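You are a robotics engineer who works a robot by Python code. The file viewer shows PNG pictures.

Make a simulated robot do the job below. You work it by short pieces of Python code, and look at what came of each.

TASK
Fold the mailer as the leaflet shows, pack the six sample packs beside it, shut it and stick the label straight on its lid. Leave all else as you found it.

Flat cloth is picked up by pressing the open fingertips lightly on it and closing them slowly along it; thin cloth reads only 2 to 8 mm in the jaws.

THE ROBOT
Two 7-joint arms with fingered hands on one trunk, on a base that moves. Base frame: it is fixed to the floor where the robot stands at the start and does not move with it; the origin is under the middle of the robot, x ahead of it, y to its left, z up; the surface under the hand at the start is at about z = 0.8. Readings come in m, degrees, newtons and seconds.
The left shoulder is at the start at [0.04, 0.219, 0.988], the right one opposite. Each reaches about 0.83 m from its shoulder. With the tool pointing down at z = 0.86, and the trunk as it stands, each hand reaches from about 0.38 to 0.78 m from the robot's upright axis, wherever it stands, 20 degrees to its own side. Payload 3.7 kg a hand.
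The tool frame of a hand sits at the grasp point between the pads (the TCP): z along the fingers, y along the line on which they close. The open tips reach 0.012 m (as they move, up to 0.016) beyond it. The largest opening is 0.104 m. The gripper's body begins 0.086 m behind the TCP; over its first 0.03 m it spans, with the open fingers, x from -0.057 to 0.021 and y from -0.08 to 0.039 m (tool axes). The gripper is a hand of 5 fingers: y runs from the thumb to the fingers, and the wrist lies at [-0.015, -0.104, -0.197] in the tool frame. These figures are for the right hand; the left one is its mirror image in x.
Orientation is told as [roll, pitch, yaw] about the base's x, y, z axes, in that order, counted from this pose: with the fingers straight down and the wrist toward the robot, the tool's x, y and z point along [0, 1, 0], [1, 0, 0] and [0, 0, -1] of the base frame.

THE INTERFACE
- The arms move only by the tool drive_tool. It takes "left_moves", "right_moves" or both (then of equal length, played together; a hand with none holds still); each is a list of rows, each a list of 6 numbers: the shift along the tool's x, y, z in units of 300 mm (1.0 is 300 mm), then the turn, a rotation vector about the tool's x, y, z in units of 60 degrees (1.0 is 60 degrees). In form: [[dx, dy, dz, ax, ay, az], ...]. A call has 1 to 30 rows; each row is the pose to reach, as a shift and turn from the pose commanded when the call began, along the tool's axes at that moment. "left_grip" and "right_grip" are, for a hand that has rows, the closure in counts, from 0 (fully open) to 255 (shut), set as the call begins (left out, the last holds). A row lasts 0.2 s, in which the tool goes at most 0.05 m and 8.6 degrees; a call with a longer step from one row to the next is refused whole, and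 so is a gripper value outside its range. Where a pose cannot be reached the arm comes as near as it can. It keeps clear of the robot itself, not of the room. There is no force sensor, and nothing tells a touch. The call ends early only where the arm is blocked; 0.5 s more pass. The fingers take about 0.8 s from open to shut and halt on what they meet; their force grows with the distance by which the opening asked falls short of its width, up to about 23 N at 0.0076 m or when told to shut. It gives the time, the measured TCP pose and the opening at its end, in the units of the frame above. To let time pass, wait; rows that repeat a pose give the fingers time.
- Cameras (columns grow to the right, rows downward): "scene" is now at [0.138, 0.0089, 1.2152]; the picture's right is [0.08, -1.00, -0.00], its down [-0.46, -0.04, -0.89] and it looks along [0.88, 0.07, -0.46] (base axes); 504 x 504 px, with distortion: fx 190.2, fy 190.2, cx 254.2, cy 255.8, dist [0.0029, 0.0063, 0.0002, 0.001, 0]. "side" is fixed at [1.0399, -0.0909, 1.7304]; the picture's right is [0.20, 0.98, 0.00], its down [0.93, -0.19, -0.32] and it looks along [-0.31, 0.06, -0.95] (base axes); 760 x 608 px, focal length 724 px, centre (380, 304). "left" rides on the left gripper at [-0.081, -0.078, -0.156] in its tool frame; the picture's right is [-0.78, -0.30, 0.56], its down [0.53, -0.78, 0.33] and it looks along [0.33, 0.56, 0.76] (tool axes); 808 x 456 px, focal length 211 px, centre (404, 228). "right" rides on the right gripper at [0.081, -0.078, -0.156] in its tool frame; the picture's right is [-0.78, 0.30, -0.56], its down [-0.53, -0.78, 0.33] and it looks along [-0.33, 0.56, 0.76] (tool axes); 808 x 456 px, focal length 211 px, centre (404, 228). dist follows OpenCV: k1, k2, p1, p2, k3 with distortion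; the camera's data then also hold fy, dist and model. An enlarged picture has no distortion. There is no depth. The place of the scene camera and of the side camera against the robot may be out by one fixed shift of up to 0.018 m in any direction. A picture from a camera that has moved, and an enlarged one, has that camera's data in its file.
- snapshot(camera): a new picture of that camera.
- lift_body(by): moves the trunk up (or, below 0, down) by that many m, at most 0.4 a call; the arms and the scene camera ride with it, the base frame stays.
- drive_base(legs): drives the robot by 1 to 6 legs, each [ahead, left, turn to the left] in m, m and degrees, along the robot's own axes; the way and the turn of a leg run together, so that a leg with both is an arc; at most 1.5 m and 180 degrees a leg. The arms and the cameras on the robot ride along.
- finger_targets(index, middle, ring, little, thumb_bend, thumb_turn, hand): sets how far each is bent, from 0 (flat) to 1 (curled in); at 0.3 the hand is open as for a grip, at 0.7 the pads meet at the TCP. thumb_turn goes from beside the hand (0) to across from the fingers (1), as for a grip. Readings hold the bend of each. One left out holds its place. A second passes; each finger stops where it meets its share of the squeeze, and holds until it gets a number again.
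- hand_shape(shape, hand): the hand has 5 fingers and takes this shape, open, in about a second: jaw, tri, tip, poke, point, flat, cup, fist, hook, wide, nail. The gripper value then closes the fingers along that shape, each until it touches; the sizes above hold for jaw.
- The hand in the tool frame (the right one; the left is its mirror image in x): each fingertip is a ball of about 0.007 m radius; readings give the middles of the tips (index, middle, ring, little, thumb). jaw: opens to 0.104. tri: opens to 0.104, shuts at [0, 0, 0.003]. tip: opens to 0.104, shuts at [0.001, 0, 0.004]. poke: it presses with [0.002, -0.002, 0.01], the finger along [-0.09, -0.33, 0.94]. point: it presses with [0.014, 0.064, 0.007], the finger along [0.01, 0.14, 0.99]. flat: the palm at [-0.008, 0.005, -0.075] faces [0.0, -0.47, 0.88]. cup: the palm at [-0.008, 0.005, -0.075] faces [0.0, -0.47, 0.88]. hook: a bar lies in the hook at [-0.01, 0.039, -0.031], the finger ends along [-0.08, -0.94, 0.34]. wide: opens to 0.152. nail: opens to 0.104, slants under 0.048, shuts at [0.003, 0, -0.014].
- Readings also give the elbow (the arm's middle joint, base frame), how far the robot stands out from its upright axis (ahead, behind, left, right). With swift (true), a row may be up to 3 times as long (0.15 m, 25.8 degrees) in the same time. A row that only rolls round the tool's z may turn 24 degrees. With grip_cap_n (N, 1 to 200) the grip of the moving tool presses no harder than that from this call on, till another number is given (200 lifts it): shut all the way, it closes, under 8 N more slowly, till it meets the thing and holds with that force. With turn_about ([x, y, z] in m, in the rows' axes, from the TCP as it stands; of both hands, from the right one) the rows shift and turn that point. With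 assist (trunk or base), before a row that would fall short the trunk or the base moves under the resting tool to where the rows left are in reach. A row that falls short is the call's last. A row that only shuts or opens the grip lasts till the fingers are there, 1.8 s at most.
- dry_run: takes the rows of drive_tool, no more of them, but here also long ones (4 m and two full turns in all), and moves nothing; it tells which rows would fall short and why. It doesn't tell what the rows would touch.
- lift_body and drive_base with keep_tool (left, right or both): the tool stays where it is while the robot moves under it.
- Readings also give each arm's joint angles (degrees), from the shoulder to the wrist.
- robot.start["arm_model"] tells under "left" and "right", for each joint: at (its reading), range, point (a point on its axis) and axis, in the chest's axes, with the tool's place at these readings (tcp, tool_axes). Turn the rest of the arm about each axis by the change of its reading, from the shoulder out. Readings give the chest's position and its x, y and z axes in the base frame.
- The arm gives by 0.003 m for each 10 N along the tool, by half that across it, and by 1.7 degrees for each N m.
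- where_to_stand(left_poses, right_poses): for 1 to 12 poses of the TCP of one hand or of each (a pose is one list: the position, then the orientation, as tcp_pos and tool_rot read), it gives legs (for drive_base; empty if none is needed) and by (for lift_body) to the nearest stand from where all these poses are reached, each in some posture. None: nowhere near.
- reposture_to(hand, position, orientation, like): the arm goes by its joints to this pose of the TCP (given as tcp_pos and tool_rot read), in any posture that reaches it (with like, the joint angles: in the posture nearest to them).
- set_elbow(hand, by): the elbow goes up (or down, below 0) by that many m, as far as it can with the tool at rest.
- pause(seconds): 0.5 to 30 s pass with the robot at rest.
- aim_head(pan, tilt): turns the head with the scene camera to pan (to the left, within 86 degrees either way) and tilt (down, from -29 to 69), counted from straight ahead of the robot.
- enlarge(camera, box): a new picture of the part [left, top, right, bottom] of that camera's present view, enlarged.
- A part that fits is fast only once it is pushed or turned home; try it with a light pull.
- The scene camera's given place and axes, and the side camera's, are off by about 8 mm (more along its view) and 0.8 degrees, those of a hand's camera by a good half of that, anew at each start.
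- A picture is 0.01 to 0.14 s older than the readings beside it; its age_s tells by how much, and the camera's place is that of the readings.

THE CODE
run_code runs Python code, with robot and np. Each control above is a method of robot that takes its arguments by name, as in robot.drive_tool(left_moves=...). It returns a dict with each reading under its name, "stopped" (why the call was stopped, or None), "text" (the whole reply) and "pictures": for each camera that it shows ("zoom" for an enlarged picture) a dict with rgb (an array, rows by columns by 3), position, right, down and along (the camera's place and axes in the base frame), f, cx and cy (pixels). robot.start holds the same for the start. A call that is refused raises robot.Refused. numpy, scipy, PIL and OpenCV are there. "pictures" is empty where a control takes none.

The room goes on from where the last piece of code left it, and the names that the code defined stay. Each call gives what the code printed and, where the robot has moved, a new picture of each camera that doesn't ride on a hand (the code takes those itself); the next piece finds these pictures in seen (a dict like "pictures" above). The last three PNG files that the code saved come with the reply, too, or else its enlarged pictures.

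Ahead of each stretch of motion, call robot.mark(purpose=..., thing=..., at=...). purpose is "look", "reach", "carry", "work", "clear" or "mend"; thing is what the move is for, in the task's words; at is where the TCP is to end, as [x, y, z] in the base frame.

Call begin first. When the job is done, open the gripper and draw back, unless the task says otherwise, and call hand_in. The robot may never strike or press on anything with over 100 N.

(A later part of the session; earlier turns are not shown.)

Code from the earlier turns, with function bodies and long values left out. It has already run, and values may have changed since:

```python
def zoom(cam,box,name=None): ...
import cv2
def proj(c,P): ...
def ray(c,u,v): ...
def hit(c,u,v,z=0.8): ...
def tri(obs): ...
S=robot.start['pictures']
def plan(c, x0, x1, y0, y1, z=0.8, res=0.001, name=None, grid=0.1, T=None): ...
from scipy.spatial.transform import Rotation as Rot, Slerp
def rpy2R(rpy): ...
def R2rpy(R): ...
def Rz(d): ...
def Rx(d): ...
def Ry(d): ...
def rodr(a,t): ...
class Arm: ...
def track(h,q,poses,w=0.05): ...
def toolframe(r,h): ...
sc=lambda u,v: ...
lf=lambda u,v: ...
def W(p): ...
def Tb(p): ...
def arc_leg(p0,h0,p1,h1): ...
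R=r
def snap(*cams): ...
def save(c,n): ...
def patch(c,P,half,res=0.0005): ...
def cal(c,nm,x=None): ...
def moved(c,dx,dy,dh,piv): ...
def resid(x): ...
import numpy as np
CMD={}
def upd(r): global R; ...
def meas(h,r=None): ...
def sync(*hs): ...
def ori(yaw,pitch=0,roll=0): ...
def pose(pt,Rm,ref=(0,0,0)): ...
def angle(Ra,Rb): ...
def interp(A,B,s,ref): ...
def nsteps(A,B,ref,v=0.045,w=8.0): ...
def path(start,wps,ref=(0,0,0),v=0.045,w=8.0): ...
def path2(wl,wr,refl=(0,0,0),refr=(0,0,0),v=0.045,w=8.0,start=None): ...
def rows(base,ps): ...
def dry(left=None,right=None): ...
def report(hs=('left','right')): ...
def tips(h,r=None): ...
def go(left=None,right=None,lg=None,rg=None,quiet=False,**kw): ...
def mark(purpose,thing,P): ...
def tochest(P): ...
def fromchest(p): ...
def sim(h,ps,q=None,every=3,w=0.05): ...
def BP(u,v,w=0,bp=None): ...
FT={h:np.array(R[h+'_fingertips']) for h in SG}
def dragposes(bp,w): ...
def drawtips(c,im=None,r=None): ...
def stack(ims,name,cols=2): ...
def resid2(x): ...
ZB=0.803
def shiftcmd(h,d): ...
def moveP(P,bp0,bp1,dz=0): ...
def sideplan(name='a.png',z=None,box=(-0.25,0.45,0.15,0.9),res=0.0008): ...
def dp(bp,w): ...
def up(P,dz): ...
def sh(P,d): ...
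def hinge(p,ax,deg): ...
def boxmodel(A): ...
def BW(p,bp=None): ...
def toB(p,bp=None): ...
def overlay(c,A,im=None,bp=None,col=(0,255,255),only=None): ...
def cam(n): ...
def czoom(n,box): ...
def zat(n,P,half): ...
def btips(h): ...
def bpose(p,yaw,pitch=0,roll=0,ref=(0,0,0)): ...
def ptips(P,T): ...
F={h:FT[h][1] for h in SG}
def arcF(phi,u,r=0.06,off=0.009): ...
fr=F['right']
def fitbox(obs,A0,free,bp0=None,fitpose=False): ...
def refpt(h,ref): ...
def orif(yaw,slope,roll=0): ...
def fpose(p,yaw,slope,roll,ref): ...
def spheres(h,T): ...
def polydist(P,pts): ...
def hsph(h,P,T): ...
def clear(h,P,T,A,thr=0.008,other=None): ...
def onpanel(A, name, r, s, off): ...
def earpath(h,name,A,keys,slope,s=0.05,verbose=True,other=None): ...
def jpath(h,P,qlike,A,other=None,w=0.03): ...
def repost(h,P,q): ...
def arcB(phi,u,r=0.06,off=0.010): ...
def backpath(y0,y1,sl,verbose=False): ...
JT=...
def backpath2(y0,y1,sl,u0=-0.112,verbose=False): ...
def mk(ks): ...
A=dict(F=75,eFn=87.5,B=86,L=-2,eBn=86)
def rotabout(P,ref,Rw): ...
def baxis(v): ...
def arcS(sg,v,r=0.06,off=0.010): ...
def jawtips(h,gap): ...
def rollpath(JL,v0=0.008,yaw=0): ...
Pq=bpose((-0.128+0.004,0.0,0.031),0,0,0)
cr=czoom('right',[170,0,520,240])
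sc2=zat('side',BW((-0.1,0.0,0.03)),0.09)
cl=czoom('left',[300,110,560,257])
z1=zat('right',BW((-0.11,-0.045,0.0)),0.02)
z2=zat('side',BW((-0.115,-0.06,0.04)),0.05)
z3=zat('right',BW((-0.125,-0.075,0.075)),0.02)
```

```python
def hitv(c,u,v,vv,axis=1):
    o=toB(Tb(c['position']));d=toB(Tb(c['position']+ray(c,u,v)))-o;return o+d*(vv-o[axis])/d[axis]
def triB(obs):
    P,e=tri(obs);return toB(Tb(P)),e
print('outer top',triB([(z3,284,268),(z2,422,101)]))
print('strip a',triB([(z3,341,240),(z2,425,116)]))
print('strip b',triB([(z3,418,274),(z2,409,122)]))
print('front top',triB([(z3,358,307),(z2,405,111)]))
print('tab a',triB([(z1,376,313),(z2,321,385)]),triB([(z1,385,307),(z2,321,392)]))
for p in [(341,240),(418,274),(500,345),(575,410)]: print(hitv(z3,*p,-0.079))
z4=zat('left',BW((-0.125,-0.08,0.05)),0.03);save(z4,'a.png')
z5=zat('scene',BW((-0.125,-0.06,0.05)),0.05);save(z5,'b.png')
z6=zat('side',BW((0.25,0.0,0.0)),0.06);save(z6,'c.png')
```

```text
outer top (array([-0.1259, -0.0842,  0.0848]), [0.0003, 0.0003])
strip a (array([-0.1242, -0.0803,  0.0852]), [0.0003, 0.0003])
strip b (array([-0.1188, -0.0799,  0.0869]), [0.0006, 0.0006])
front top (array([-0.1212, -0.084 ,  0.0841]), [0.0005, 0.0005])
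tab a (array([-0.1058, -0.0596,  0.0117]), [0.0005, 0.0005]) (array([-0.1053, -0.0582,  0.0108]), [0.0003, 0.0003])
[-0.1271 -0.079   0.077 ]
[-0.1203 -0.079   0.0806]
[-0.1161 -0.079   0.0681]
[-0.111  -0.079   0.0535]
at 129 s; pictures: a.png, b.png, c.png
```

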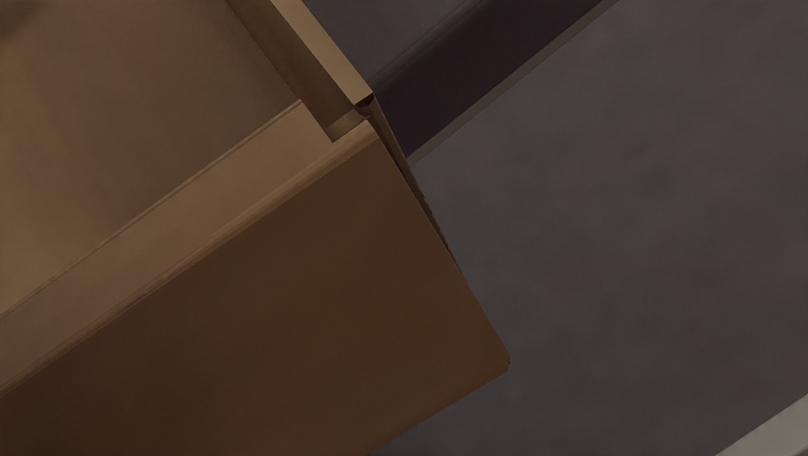

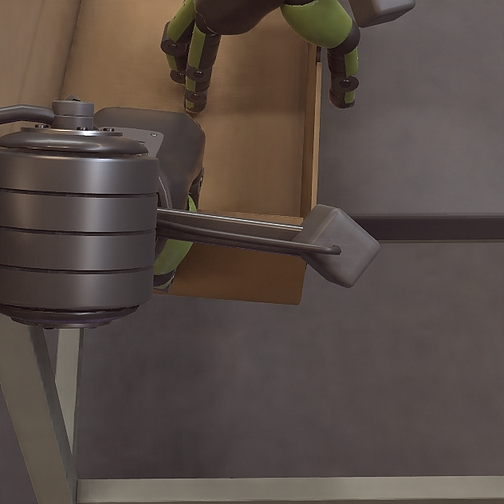

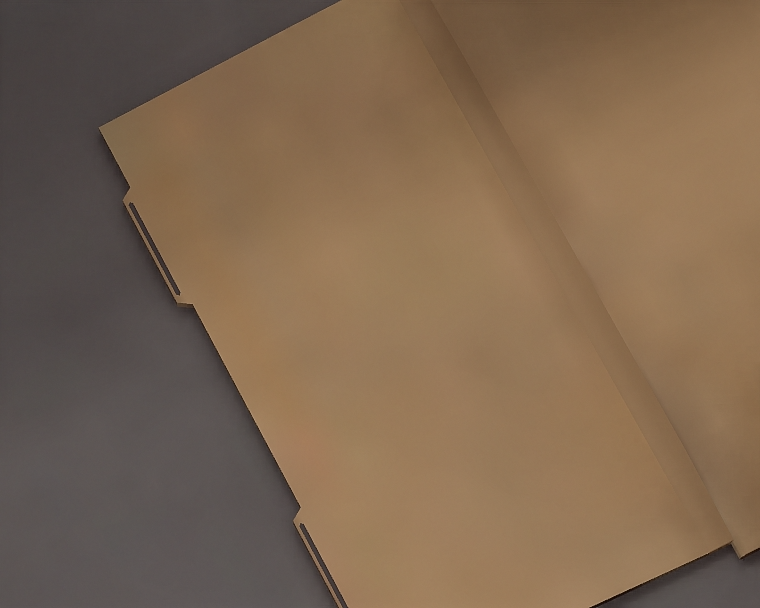

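```python
piv_=np.array([0,-0.006,0.003])
Pt=rotabout(CMD['left'],piv_,Rot.from_rotvec(-np.radians(15)*baxis([0,1,0])).as_matrix())
print(ptips(Pt,R['left_fingertips']))
mark('work','side of the mailer',Pt)
go(left=path(CMD['left'],[Pt],piv_,w=3)+[Pt]*2,lg=255);print(btips('left'))
z1=zat('right',BW((-0.11,-0.03,0.02)),0.05);save(z1,'a.png')
sc2=zat('side',BW((-0.1,0.0,0.03)),0.09);save(overlay(sc2,A,only=['base','Sn','In']),'b.png')
```

```text
[[-0.1037 -0.0072  0.0327]
 [-0.1041  0.0111  0.0338]
 [-0.1063  0.0274  0.0365]
 [-0.1147  0.0424  0.0476]
 [-0.1392  0.0001  0.0254]]
left tcp(tab) [-0.0584  0.4356  0.8325] ypr [ -7.5 -14.7  -0.2] w 0.0114 err(mm) [-3.3 -2.4 -3. ] rot [-0.2  0.3 -0.7]
   q [64.1, 27.6, -101.9, 119.0, 5.8, -83.7, 96.1] bend [0.67, 0.67, 0.66, 0.67, 0.67, 1.0]
[[-0.1156 -0.0079  0.0291]
 [-0.1154  0.0082  0.0296]
 [-0.1157  0.0237  0.0326]
 [-0.1175  0.0409  0.0443]
 [-0.1337 -0.0025  0.0279]]
at 131 s; pictures: scene, side, a.png, b.png
```

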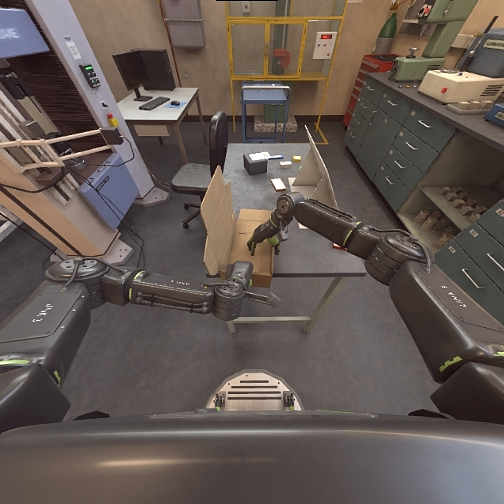

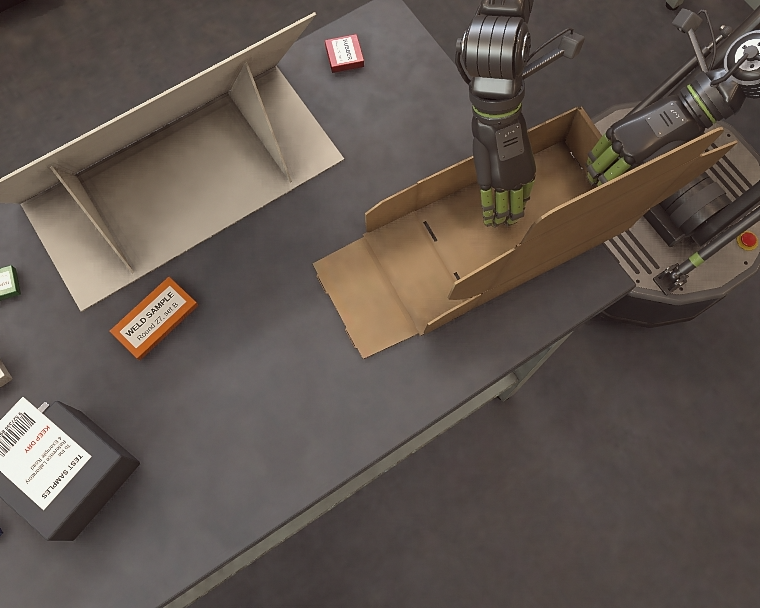

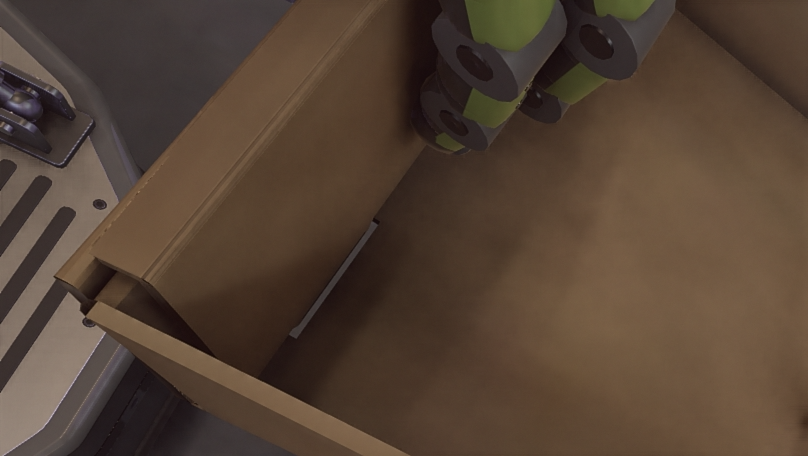

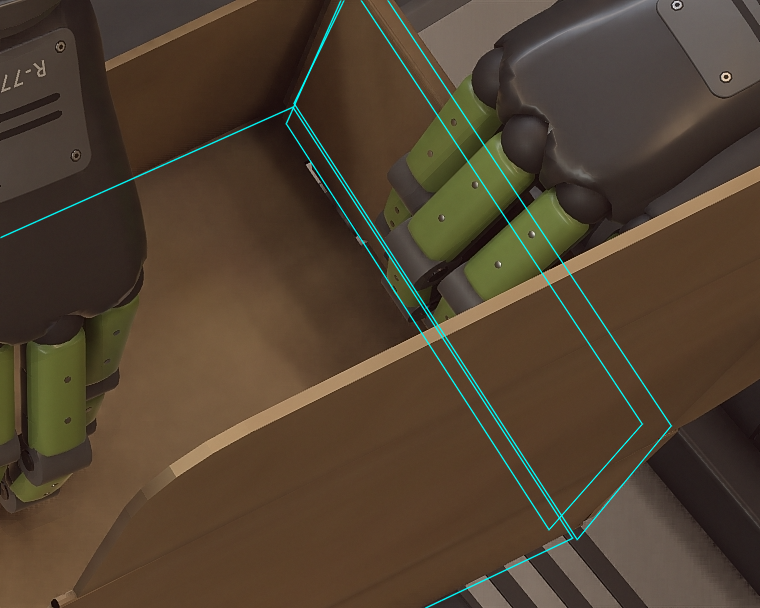

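```python
Pq=bpose((-0.128+0.002,0.0,0.030),0,3,0)
mark('work','side of the mailer',Pq)
go(left=path(CMD['left'],[Pq],w=4));print(btips('left'))
z1=zat('right',BW((-0.12,-0.045,0.0)),0.02);save(z1,'a.png')
z3=zat('right',BW((-0.125,-0.075,0.075)),0.02);save(z3,'b.png')
sc2=zat('side',BW((-0.115,-0.06,0.04)),0.05);save(sc2,'c.png')
```

```text
left tcp(tab) [-0.0571  0.4352  0.8326] ypr [-7.3  2.9 -0.5] w 0.0096 err(mm) [-1.  -2.9 -0.4] rot [-0.5 -0.  -0.4]
   q [69.3, 26.6, -95.5, 112.5, 32.8, -79.3, 86.0] bend [0.68, 0.68, 0.68, 0.7, 0.68, 1.0]
[[-0.1154 -0.0081  0.0259]
 [-0.1151  0.0071  0.027 ]
 [-0.1145  0.0239  0.0296]
 [-0.117   0.0399  0.0415]
 [-0.1336 -0.0032  0.0285]]
at 132 s; pictures: scene, side, a.png, b.png, c.png
```

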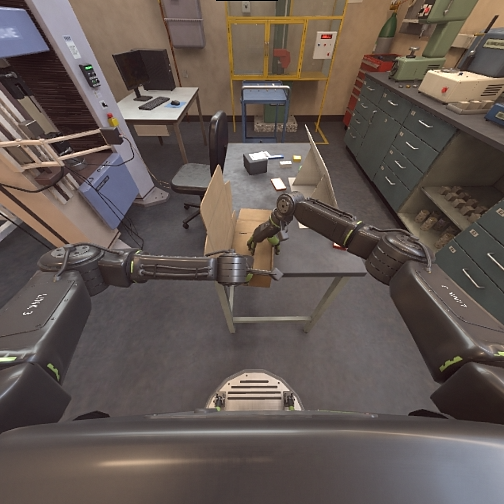

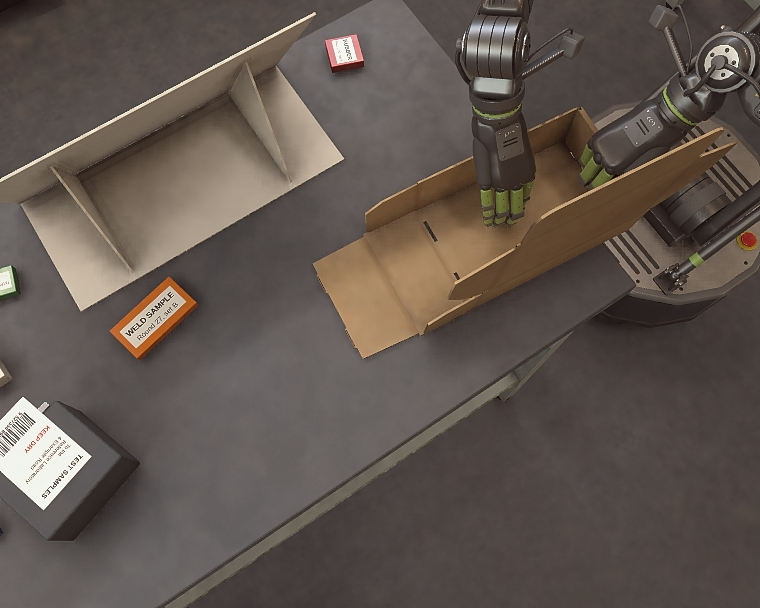

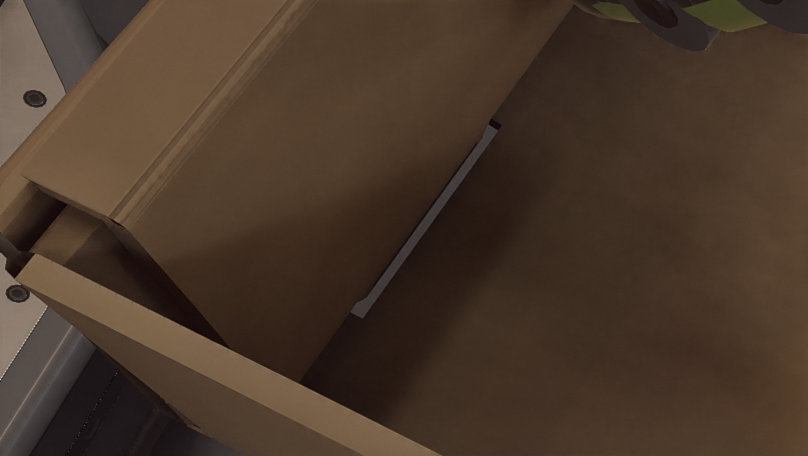

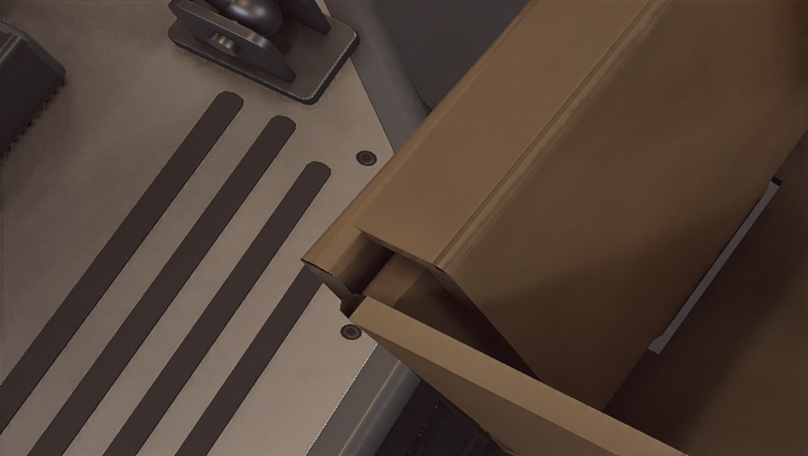

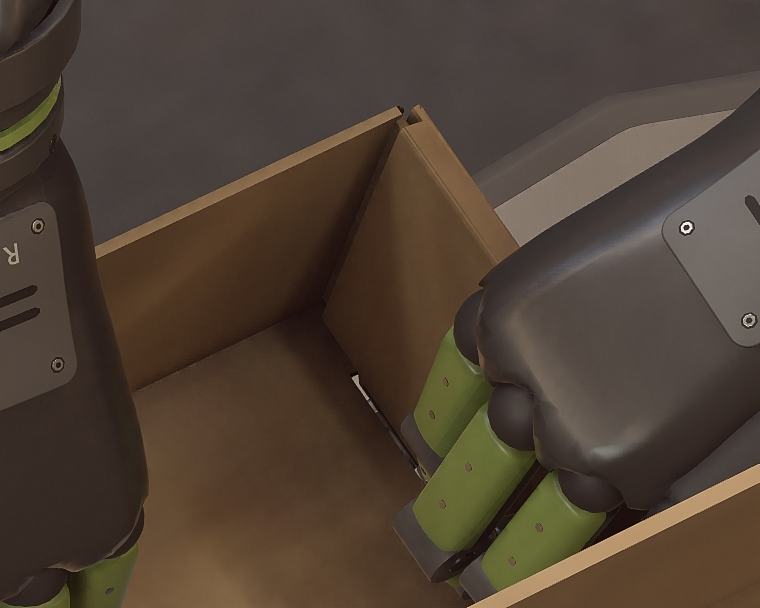

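```python
BOX=[0.066,0.4235,-6.9]
A=dict(F=88,B=89,L=0,eFn=90,eBn=90,Sn=90,In=180)
b1=[0.072,0.485,-30];b2=[0.08,0.505,-58];b3=[0.092,0.488,-88]
P0=CMD['left']
wl=[moveP(P0,BOX,b_,0.001) for b_ in (b1,b2,b3)]
Ptop=up(CMD['right'],0.125)
Pw=pose([-0.07,0.20,0.90],ori(42,20),F['right'])
Q0=path(CMD['right'],[up(CMD['right'],0.02),Ptop],v=0.04)
Q1=path(Ptop,[pose([-0.02,0.2,0.96],ori(55,18),F['right']),Pw])
L1=[P0]*(len(Q0)+2)+path(P0,wl,w=6.5)
n=max(len(L1),len(Q0+Q1));QQ=Q0+Q1+[Pw]*(n-len(Q0+Q1));print(n)
for s in np.linspace(0,1,13):
    bb=[np.interp(s*3,[0,1,2,3],[BOX[i],b1[i],b2[i],b3[i]]) for i in range(3)]
    c_=[BP(0.293,v,0,bb)[:2] for v in(-0.079,0.079)];print([round(float(np.hypot(max(0.228-p[0],0),max(p[1]-0.206,0))),3) for p in c_],end=' ')
t=dry(L1,QQ)
if 'every row' in t:
    mark('carry','mailer',wl[-1]);go(L1,QQ,rg=0)
    BOX=list(b3);sideplan('a.png',box=(-0.2,0.45,0.1,0.8))
    save(overlay(zat('scene',BW((0.03,0,0.06)),0.25),A),'b.png')
```

```text
20
[0.104, 0.261] [0.092, 0.246] [0.081, 0.23] [0.071, 0.215] [0.064, 0.201] [0.045, 0.171] [0.029, 0.142] [0.032, 0.116] [0.06, 0.092] [0.095, 0.061] [0.132, 0.033] [0.169, 0.016] [0.205, 0.047] DRY: every row is in reach
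left fingertips at the last pose, as now bent (base frame): [[0.832, 0.255, 0.828], [0.838, 0.24, 0.829], [0.844, 0.225, 0.832], [0.852, 0.211, 0.844], [0.851, 0.258, 0.831]]
right fingertips at the last pose, as now bent (base frame): [[0.365, 0.285, 0.895], [0.359, 0.27, 0.894], [0.352, 0.255, 0.898], [0.349, 0.238, 0.917], [0.284, 0.323, 0.928]]
left tcp(tab) [0.0844 0.6109 0.8333] ypr [-87.8   2.6  -0.1] w 0.0076 err(mm) [-3.2  0.1 -0.7] rot [-0.4  0.1  0.2]
   q [75.6, 31.4, -91.4, 49.3, 121.7, -66.2, -81.2] bend [0.66, 0.7, 0.7, 0.7, 0.68, 1.0]
right tcp(tab) [-0.155   0.1365  0.917 ] ypr [42.  20.   0.1] w 0.1030 err(mm) [ 1.  -0.2 -0.9] rot [ 0.1  0.1 -0. ]
   q [68.0, 76.9, -75.6, 129.3, 78.7, -70.8, 10.5] bend [0.31, 0.3, 0.3, 0.3, 0.3, 0.97]
at 137 s; pictures: scene, side, a.png, b.png
```

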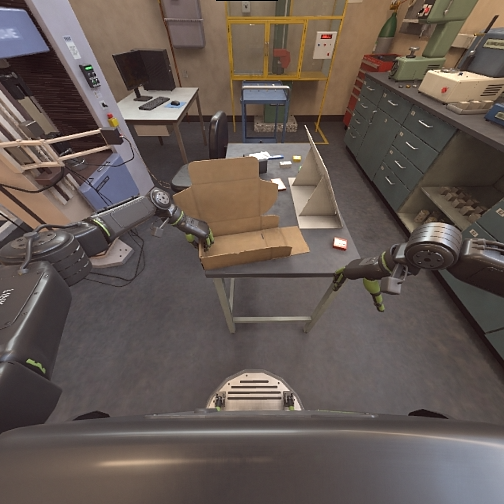

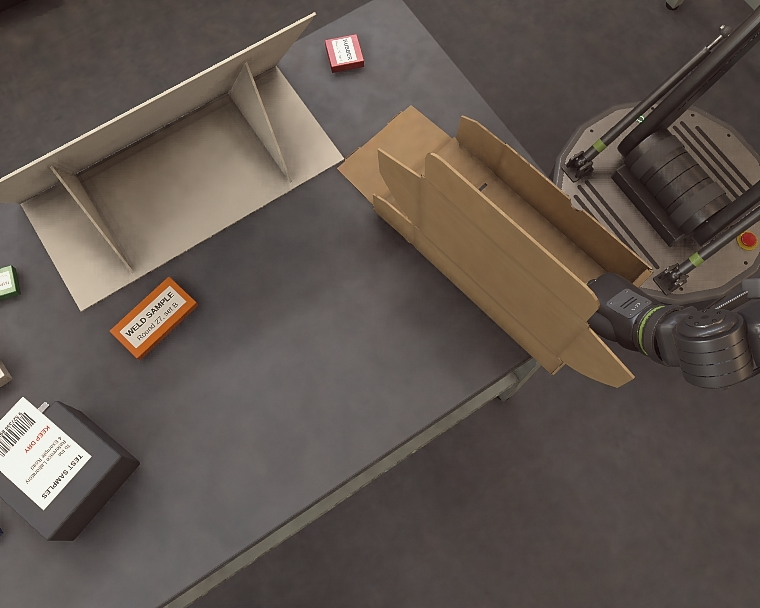

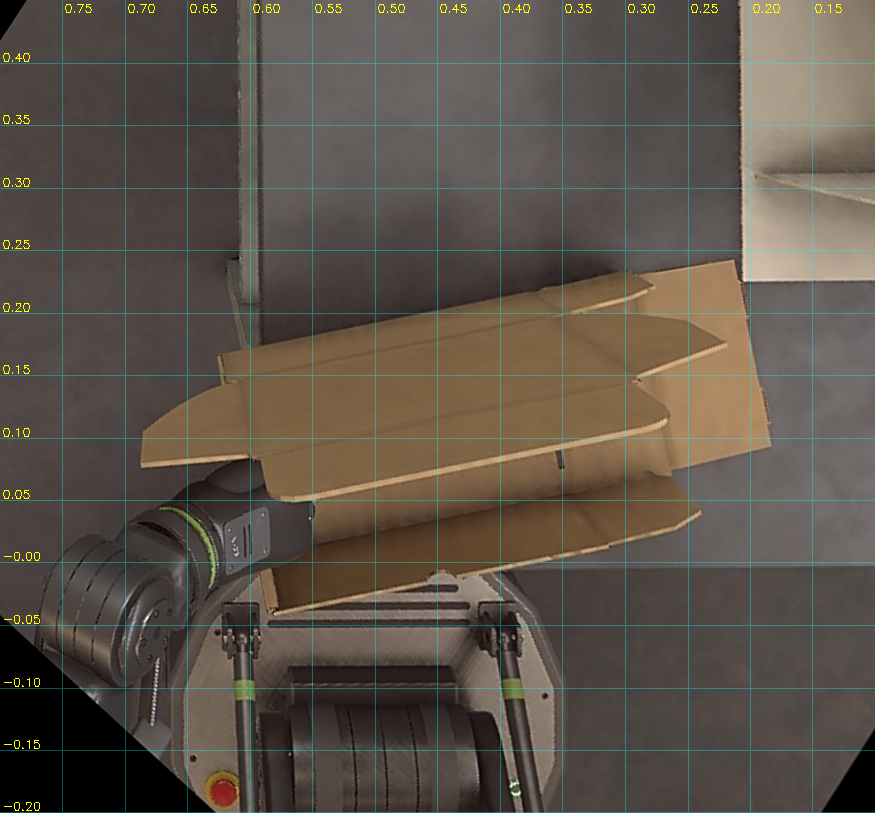

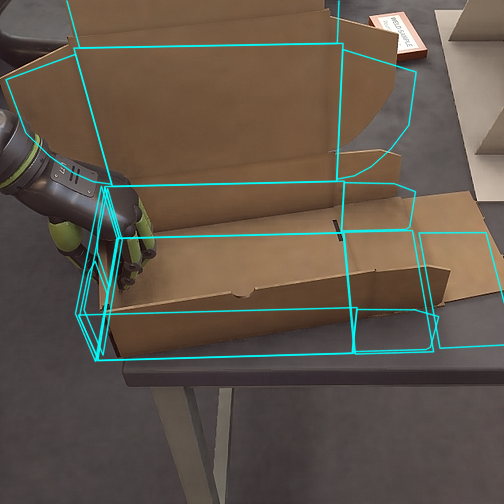

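```python
z=czoom('side',[280,100,406,201]);save(z,'a.png')
a=S['side']['rgb'].astype(int);b=cam('side')['rgb'].astype(int)
d=np.clip(np.abs(a-b).sum(2)*2,0,255).astype(np.uint8);save(cv2.resize(d[0:330,0:420],None,fx=2,fy=2),'b.png')
cl=cam('left');save(cl,'l.png');print(btips('left'))
```

```text
[[-0.1114 -0.0083  0.0261]
 [-0.1135  0.008   0.0278]
 [-0.113   0.0236  0.0309]
 [-0.1147  0.0396  0.0413]
 [-0.1319 -0.003   0.029 ]]
at 137 s; pictures: a.png, b.png, l.png
```

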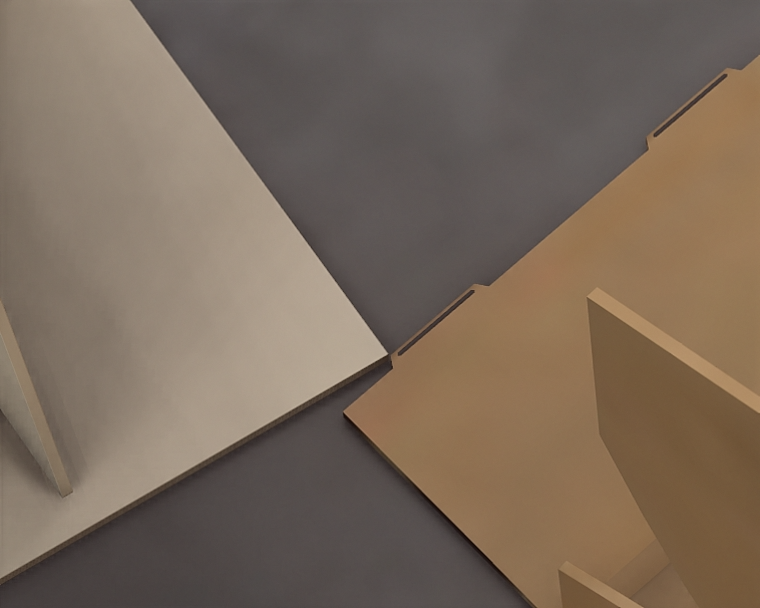

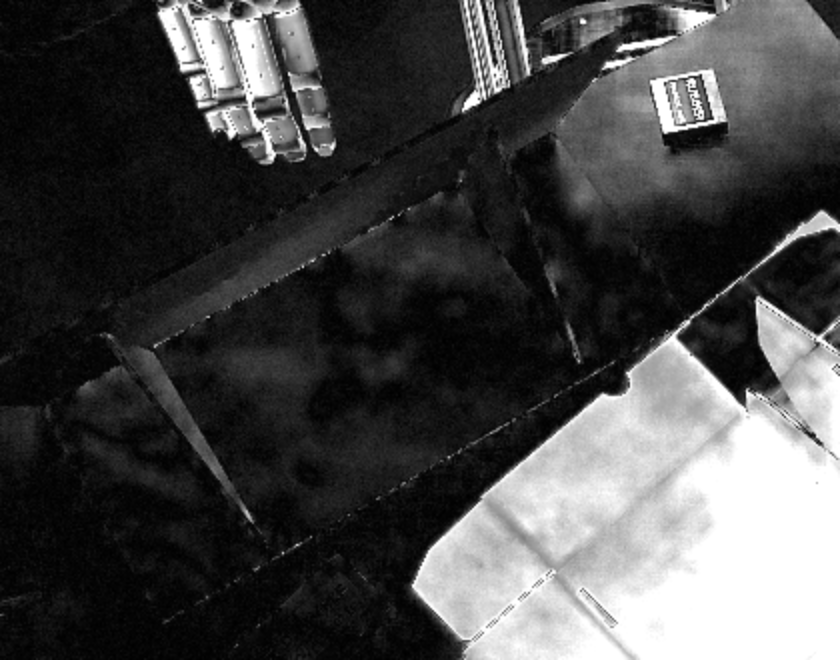

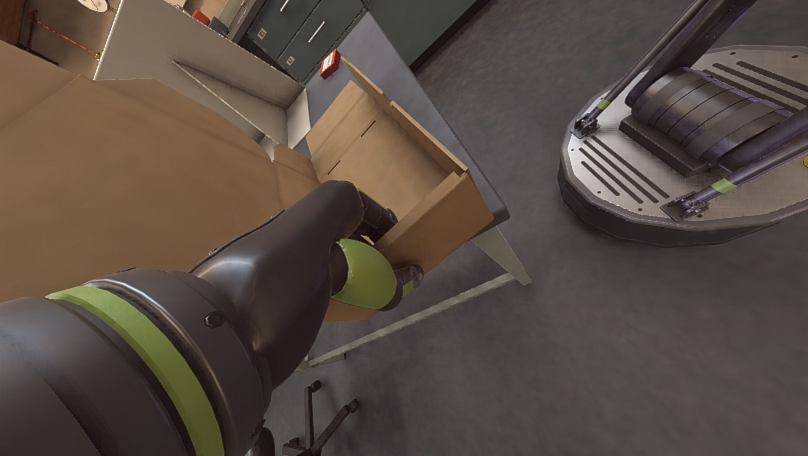

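```python
BOX=[0.110,0.482,-78.6]
P0=CMD['left']
wl=[up(P0,0.10),bpose((-0.075,-0.05,0.135),40,0),bpose((-0.015,-0.0835,0.125),90,0),bpose((-0.015,-0.0835,0.02),90,0),bpose((-0.015,-0.0835,0.0114-0.006),90,0)+(0.007,)]
L=[P0]*2+path(P0,wl,v=0.04)
print([s for s in [clear('left',P,JT['left'],A) for P in L[:-3]] if s])
mark('clear','side of the mailer',wl[0]);go(left=L[:5],lg=0)
z=zat('scene',BW((-0.11,0,0.04)),0.1);save(z,'a.png')
z=czoom('left',[280,90,560,248]);save(z,'b.png')
```

```text
['In:palm 7', 'In:palm 7', 'base:midT 7 | F:palm 2']
left tcp(tab) [0.0871 0.6112 0.9302] ypr [-88.    2.8  -0.1] w 0.0979 err(mm) [-0.5  0.3 -3.8] rot [-0.2  0.1  0. ]
   q [86.1, 35.6, -91.4, 57.7, 121.7, -72.6, -72.2] bend [0.31, 0.3, 0.3, 0.3, 0.34, 0.97]
at 144 s; pictures: scene, side, a.png, b.png
```

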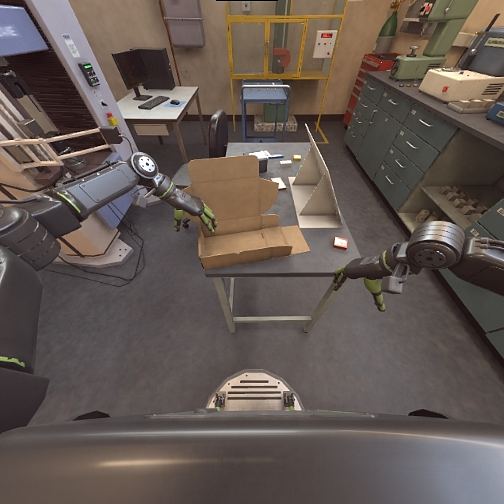

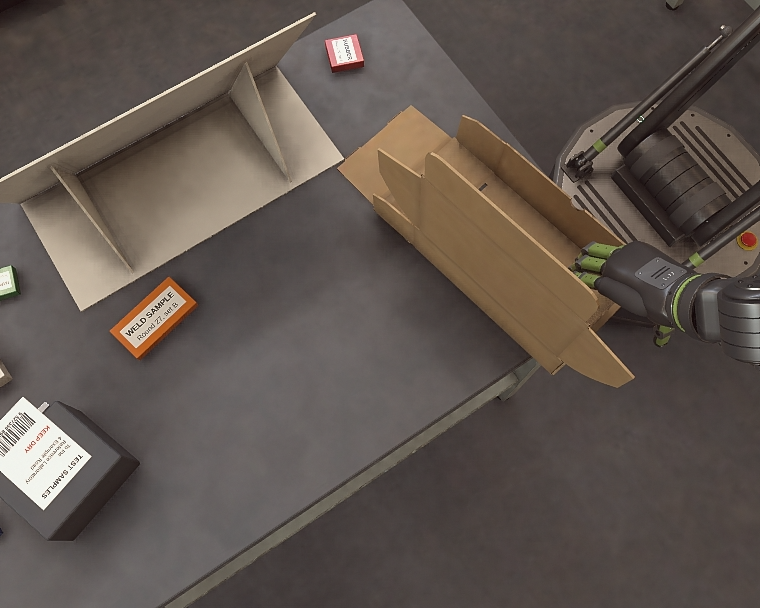

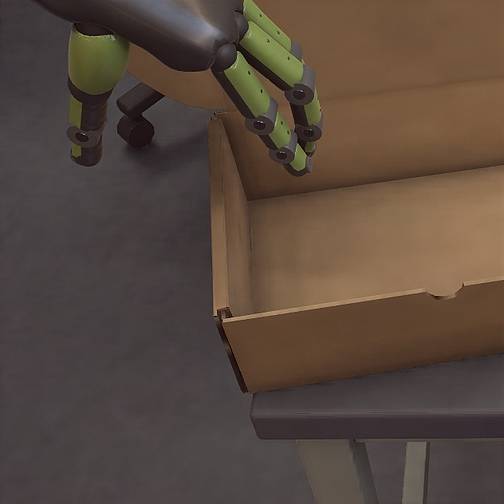

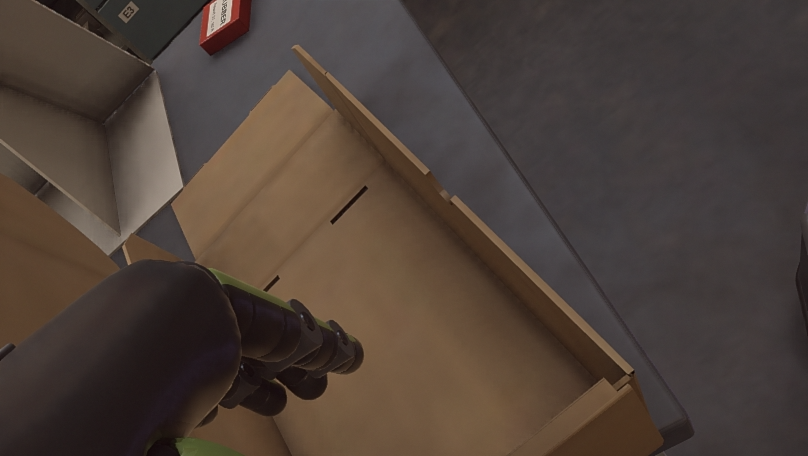

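```python
A=dict(F=86,B=88,L=0,eFn=90,eBn=90,Sn=90,In=180)
holdL=bpose((-0.015,-0.078,0.0114),90,0)
def earpath2(h,name,A,keys,slope,s=0.05,other=None,verbose=True):
    out=[]
    for psi,yaw,roll,r_,off,fi in keys:
        AA=dict(A);AA[name]=psi
        p=onpanel(AA,name,r_,s,off);P=fpose(p,yaw,slope,roll,FT[h][fi]);out.append(P);AA[name]=max(psi,0)
        if verbose: print(psi,p.round(3),clear(h,P,FT[h],AA,other=other))
    return out
keysP=[(-14,122,0,0.056,0.013,1),(0,122,0,0.054,0.0125,1),(35,136,0,0.056,0.0105,1),(65,152,0,0.058,0.0105,1),(95,166,0,0.062,0.012,1),(115,176,0,0.054,0.0105,0),(136,182,0,0.056,0.0105,0)]
earP=earpath2('right','eFp',A,keysP,46,0.048,other=('left',holdL,JT['left']))
Q=path(CMD['right'],earP,fr,v=0.018);sim('right',Q);dry(right=Q);
```

```text
-14 [ 0.176 -0.112  0.049] 
0 [ 0.179 -0.098  0.05 ] eFp:ringT -3,ring 3,midT 4
35 [ 0.177 -0.062  0.053] eFp:midT 2,ringT 3,mid 7
65 [ 0.159 -0.038  0.054] eFp:midT 2,mid 8
95 [ 0.132 -0.023  0.055] eFp:midT 3,idxT 8
115 [ 0.112 -0.032  0.055] eFp:midT 1,idxT 2,idx 6,mid 7
136 [ 0.092 -0.039  0.054] eFp:idxT 1,idx 5,midT 8
0 [ 68.  74. -75. 128.  78. -72.  12.] elbow [-0.35 -0.11  1.14] wrist [-0.16  0.11  1.13] 
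3 [ 68.  65. -76. 121.  74. -71.  13.] elbow [-0.31 -0.09  1.12] wrist [-0.12  0.14  1.12] 
6 [ 67.  57. -77. 113.  72. -71.  13.] elbow [-0.27 -0.06  1.11] wrist [-0.09  0.17  1.1 ] 
9 [ 68.  50. -78. 104.  72. -70.  10.] elbow [-0.24 -0.04  1.1 ] wrist [-0.05  0.18  1.09] 
12 [ 70.  43. -77.  88.  81. -70. -15.] elbow [-0.22 -0.01  1.1 ] wrist [0.01 0.17 1.09] 
15 [ 74.  29. -76.  61.  90. -76. -51.] elbow [-0.17  0.06  1.1 ] wrist [0.09 0.19 1.09] 
18 [ 78.   9. -75.  28.  92. -82. -81.] elbow [-0.14  0.16  1.12] wrist [0.14 0.24 1.09] 
20 [ 78.   4. -75.  23.  92. -83. -87.] elbow [-0.14  0.19  1.12] wrist [0.15 0.26 1.09] 
DRY: every row is in reach
right fingertips at the last pose, as now bent (base frame): [[0.604, 0.139, 0.846], [0.615, 0.126, 0.845], [0.625, 0.114, 0.849], [0.638, 0.103, 0.867], [0.518, 0.071, 0.883]]
at 146 s; pictures: scene, side
```

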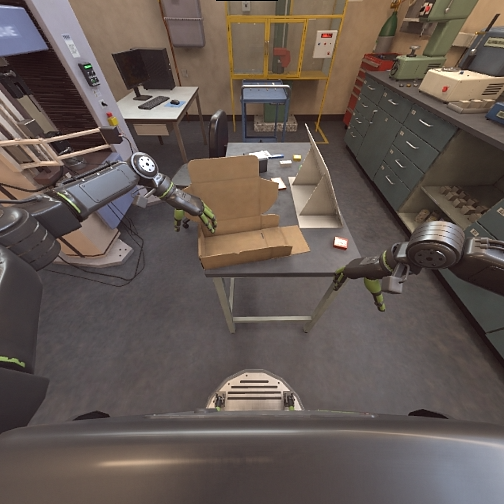

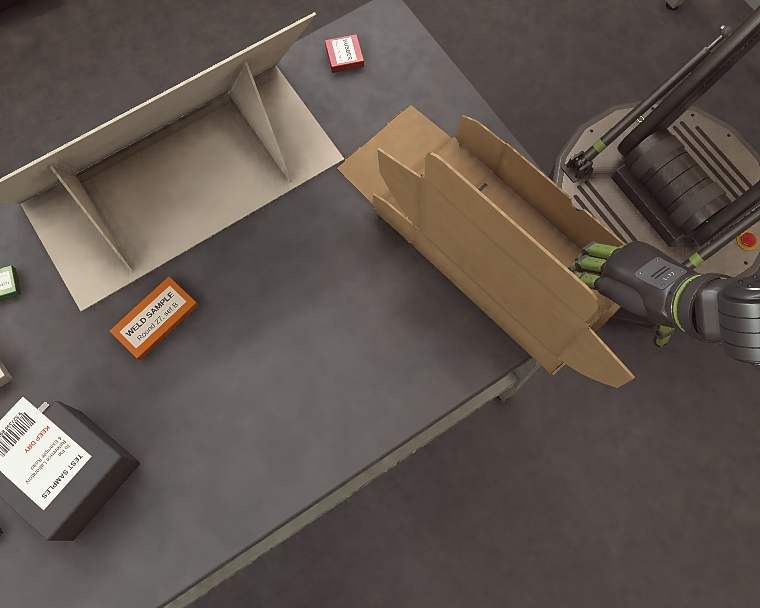

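```python
mark('reach','base of the mailer',holdL)
upd(robot.hand_shape(shape='flat',hand='right'))
wl=[bpose((-0.075,-0.05,0.135),40,0),bpose((-0.015,-0.078,0.125),90,0),bpose((-0.015,-0.078,0.02),90,0),up(holdL,-0.005)+(0.007,)]
L=path(CMD['left'],wl,v=0.04)
keysP=[(-16,122,0,0.054,0.014,1),(0,122,0,0.052,0.0145,1),(35,136,0,0.056,0.0105,1),(65,150,0,0.058,0.0105,1),(95,162,0,0.062,0.013,1),(115,171,0,0.054,0.0105,0),(133,176,0,0.056,0.0105,0)]
earP=earpath2('right','eFp',A,keysP,46,0.048,other=('left',holdL,JT['left']))
Q=path(CMD['right'],earP[:1],fr,v=0.03);Q=[CMD['right']]*(len(L)-len(Q))+Q
go(L,Q)
z=zat('scene',BW((0.08,-0.03,0.04)),0.2);save(overlay(z,A),'a.png')
z=cam('left');save(overlay(z,A),'b.png');z=cam('right');save(overlay(z,A),'c.png')
```

```text
-16 [ 0.173 -0.114  0.049] 
0 [ 0.177 -0.1    0.05 ] eFp:ringT -1,ring 4,midT 6
35 [ 0.177 -0.062  0.053] eFp:midT 2,ringT 3,mid 7
65 [ 0.159 -0.038  0.054] eFp:midT 2,mid 8
95 [ 0.133 -0.023  0.055] eFp:midT 4,idxT 7
115 [ 0.112 -0.032  0.055] eFp:idxT 2,midT 3,idx 6
133 [ 0.094 -0.038  0.054] eFp:idxT 2,idx 5
left tcp(tab) [0.0306 0.4802 0.8127] ypr [11.5 -1.3 -0.4] w 0.0967 err(mm) [ 0.  -1.1  3.3] rot [-0.1 -1.4  0.1]
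   q [83.1, 21.9, -112.9, 96.8, 38.8, -70.9, 105.8] bend [0.31, 0.31, 0.3, 0.3, 0.34, 0.97]
right tcp(tab) [-0.0518  0.224   0.8672] ypr [43.2 18.3 -0.1] w 0.0961 err(mm) [ 0.4 -0.1  1.1] rot [-0.3  0.2 -0.2]
   q [69.6, 51.2, -80.4, 108.0, 71.6, -69.6, 13.6] bend [0.01, 0.0, 0.0, 0.02, 0.32, 0.0]
at 152 s; pictures: scene, side, a.png, b.png, c.png
```

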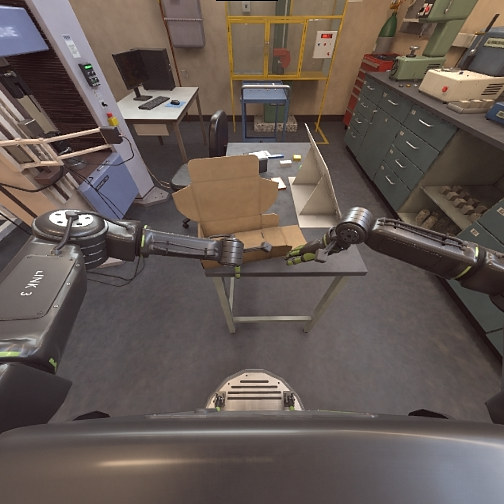

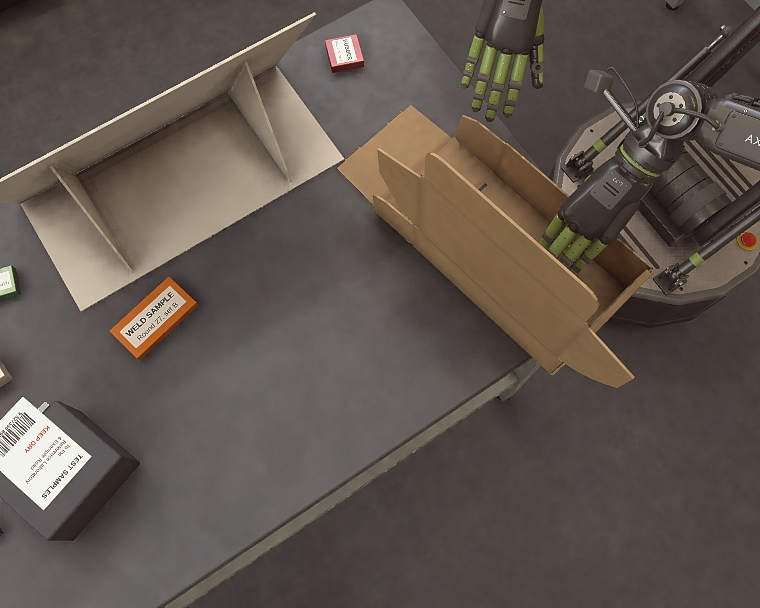

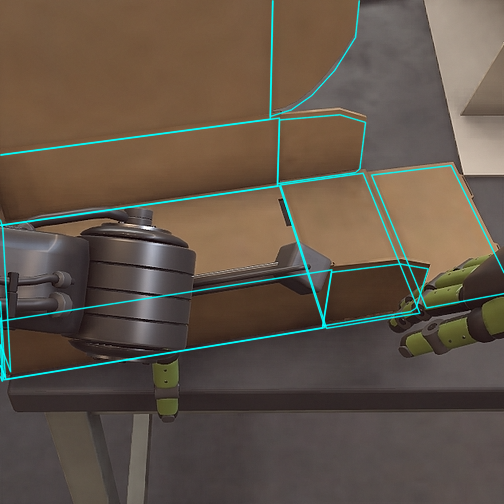

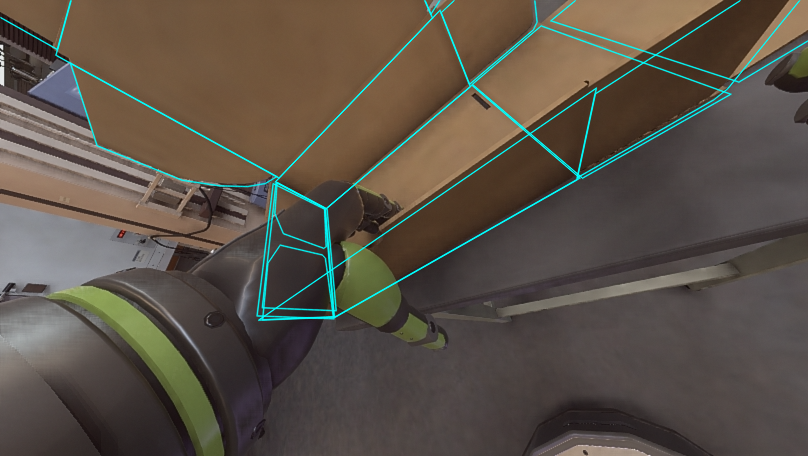

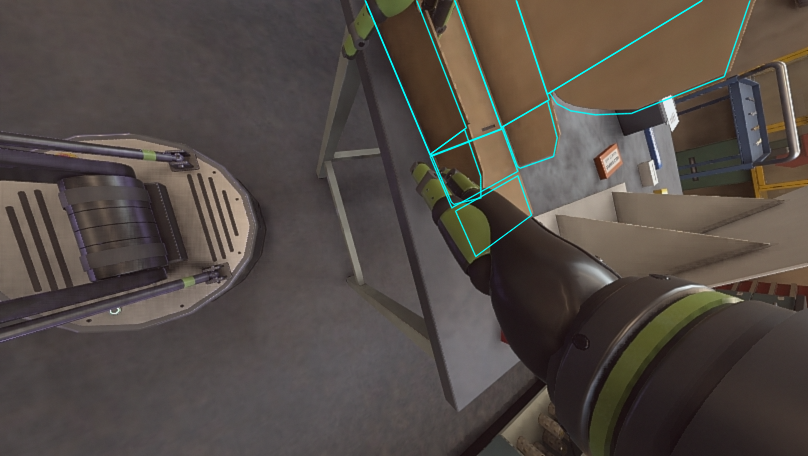

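```python
Q=path(CMD['right'],earP[1:],fr,v=0.018)
mark('work','ear of the front wall',earP[-1]);go(right=Q)
z=zat('side',BW((0.1,-0.05,0.04)),0.12);save(overlay(z,dict(A,eFp=133),only=['F','eFp','base']),'a.png')
back=earpath2('right','eFp',A,[(108,166,0,0.056,0.013,0),(66,152,0,0.06,0.024,1)],46,0.05,verbose=False)
Pw=pose([-0.10,0.19,0.875],ori(50,16),fr)
Q=path(CMD['right'],back,fr,v=0.03)+path(back[-1],[pose([0.03,0.22,0.885],ori(62,17),fr),Pw],fr)
mark('clear','ear of the front wall',Pw);go(right=Q)
z=zat('side',BW((0.1,-0.05,0.04)),0.12);save(overlay(z,dict(A,eFp=90),only=['F','eFp','base']),'b.png')
z=zat('scene',BW((0.08,-0.03,0.04)),0.15);save(overlay(z,dict(A,eFp=90),only=['F','eFp','base']),'c.png')
```

```text
right tcp(tab) [0.1137 0.2907 0.8661] ypr [97.2 18.  -0.1] w 0.0001 err(mm) [-1.4  1.1 -0.8] rot [ 0.  -0.1 -0.2]
   q [77.1, 11.3, -75.5, 37.3, 91.1, -81.2, -74.4] bend [0.0, 0.0, 0.01, 0.02, 0.32, 0.0]
right tcp(tab) [-0.1806  0.1112  0.8872] ypr [49.9 15.9  0.1] w 0.0001 err(mm) [-3.6 -3.3  1.7] rot [ 0.1  0.  -0.1]
   q [61.6, 86.3, -76.4, 131.2, 80.7, -59.1, -5.0] bend [0.0, 0.0, 0.01, 0.0, 0.32, 0.0]
at 159 s; pictures: scene, side, a.png, b.png, c.png
```

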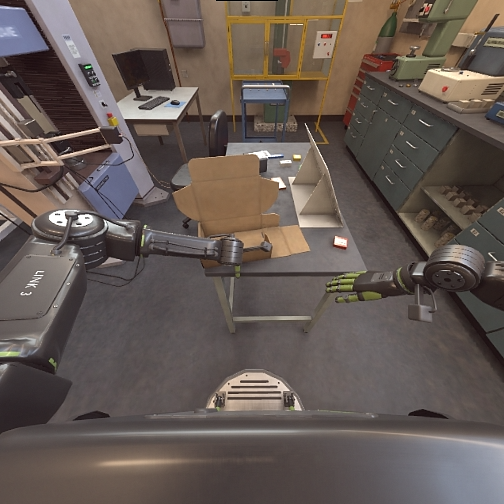

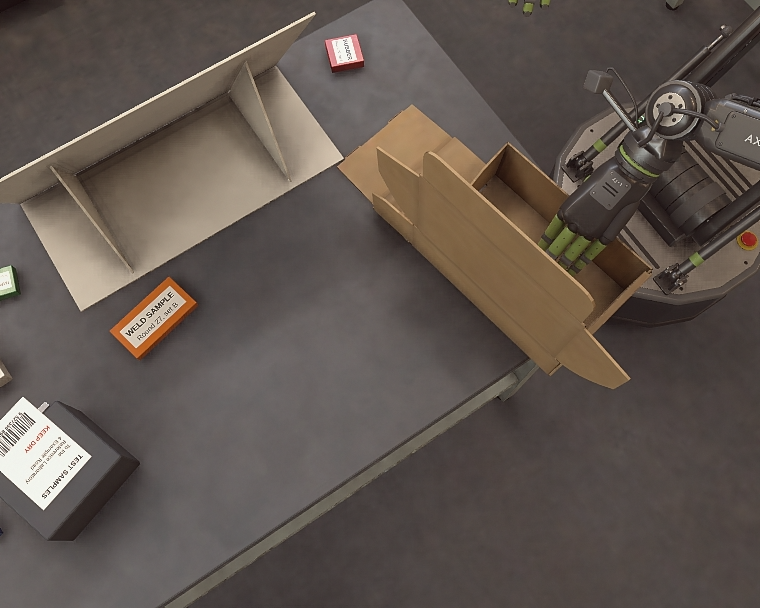

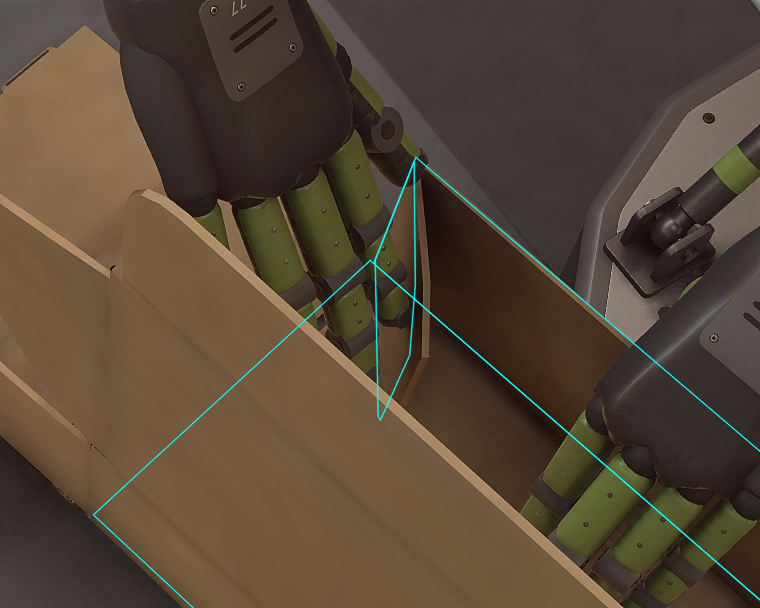

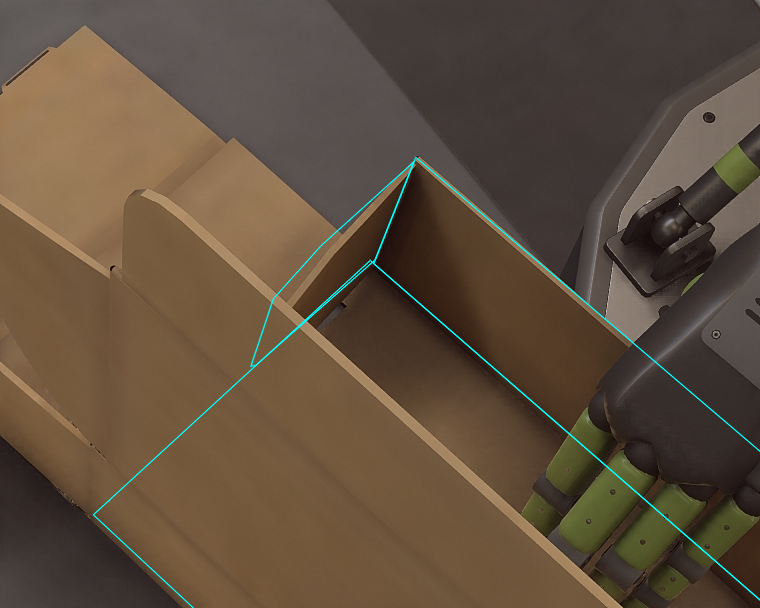

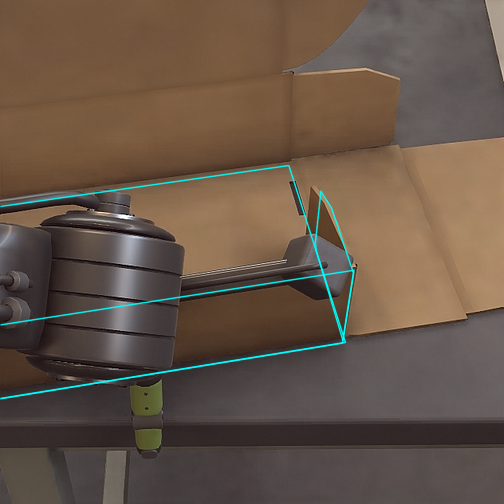

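```python
BOX=[0.109,0.4825,-79];A.update(eFp=95,F=88)
Pg=bpose((0.002,-0.0835,0.026),90,0)
mark('reach','front wall of the mailer',Pg)
go(left=path(CMD['left'],[up(CMD['left'],0.016),Pg],v=0.02),lg=150,quiet=True)
go(left=[Pg]*2,lg=255)
bs=[[0.088,0.497,-83],[0.085,0.485,-115],[0.085,0.46,-150],[0.085,0.44,-182]]
wl=[moveP(Pg,BOX,b_,0.002) for b_ in bs]
L=path(Pg,wl,w=6,v=0.02)
t=dry(left=L)
if 'every row' in t:
    mark('carry','mailer',wl[-1]);go(left=L)
    BOX=list(bs[-1]);sideplan('a.png',box=(-0.25,0.4,0.1,0.8))
    save(overlay(zat('scene',BW((0.03,0,0.06)),0.25),A),'b.png')
```

```text
left tcp(tab) [0.0254 0.4662 0.8274] ypr [10.9  0.2 -0. ] w 0.0040 err(mm) [-2.1  1.6 -1.6] rot [-0.   0.2 -0.1]
   q [84.2, 20.7, -110.9, 97.7, 42.2, -73.0, 104.1] bend [0.7, 0.7, 0.72, 0.71, 0.7, 1.0]
DRY: every row is in reach
left fingertips at the last pose, as now bent (base frame): [[0.752, 0.225, 0.827], [0.76, 0.212, 0.825], [0.769, 0.198, 0.83], [0.77, 0.182, 0.841], [0.766, 0.227, 0.827]]
left tcp(tab) [0.0856 0.5229 0.8286] ypr [-92.   -0.2   0. ] w 0.0029 err(mm) [-0.3 -0.6 -2.4] rot [-0.2  0.   0. ]
   q [78.0, 23.2, -97.4, 49.3, 127.7, -62.0, -80.2] bend [0.7, 0.71, 0.72, 0.71, 0.71, 1.0]
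at 168 s; pictures: scene, side, a.png, b.png
```

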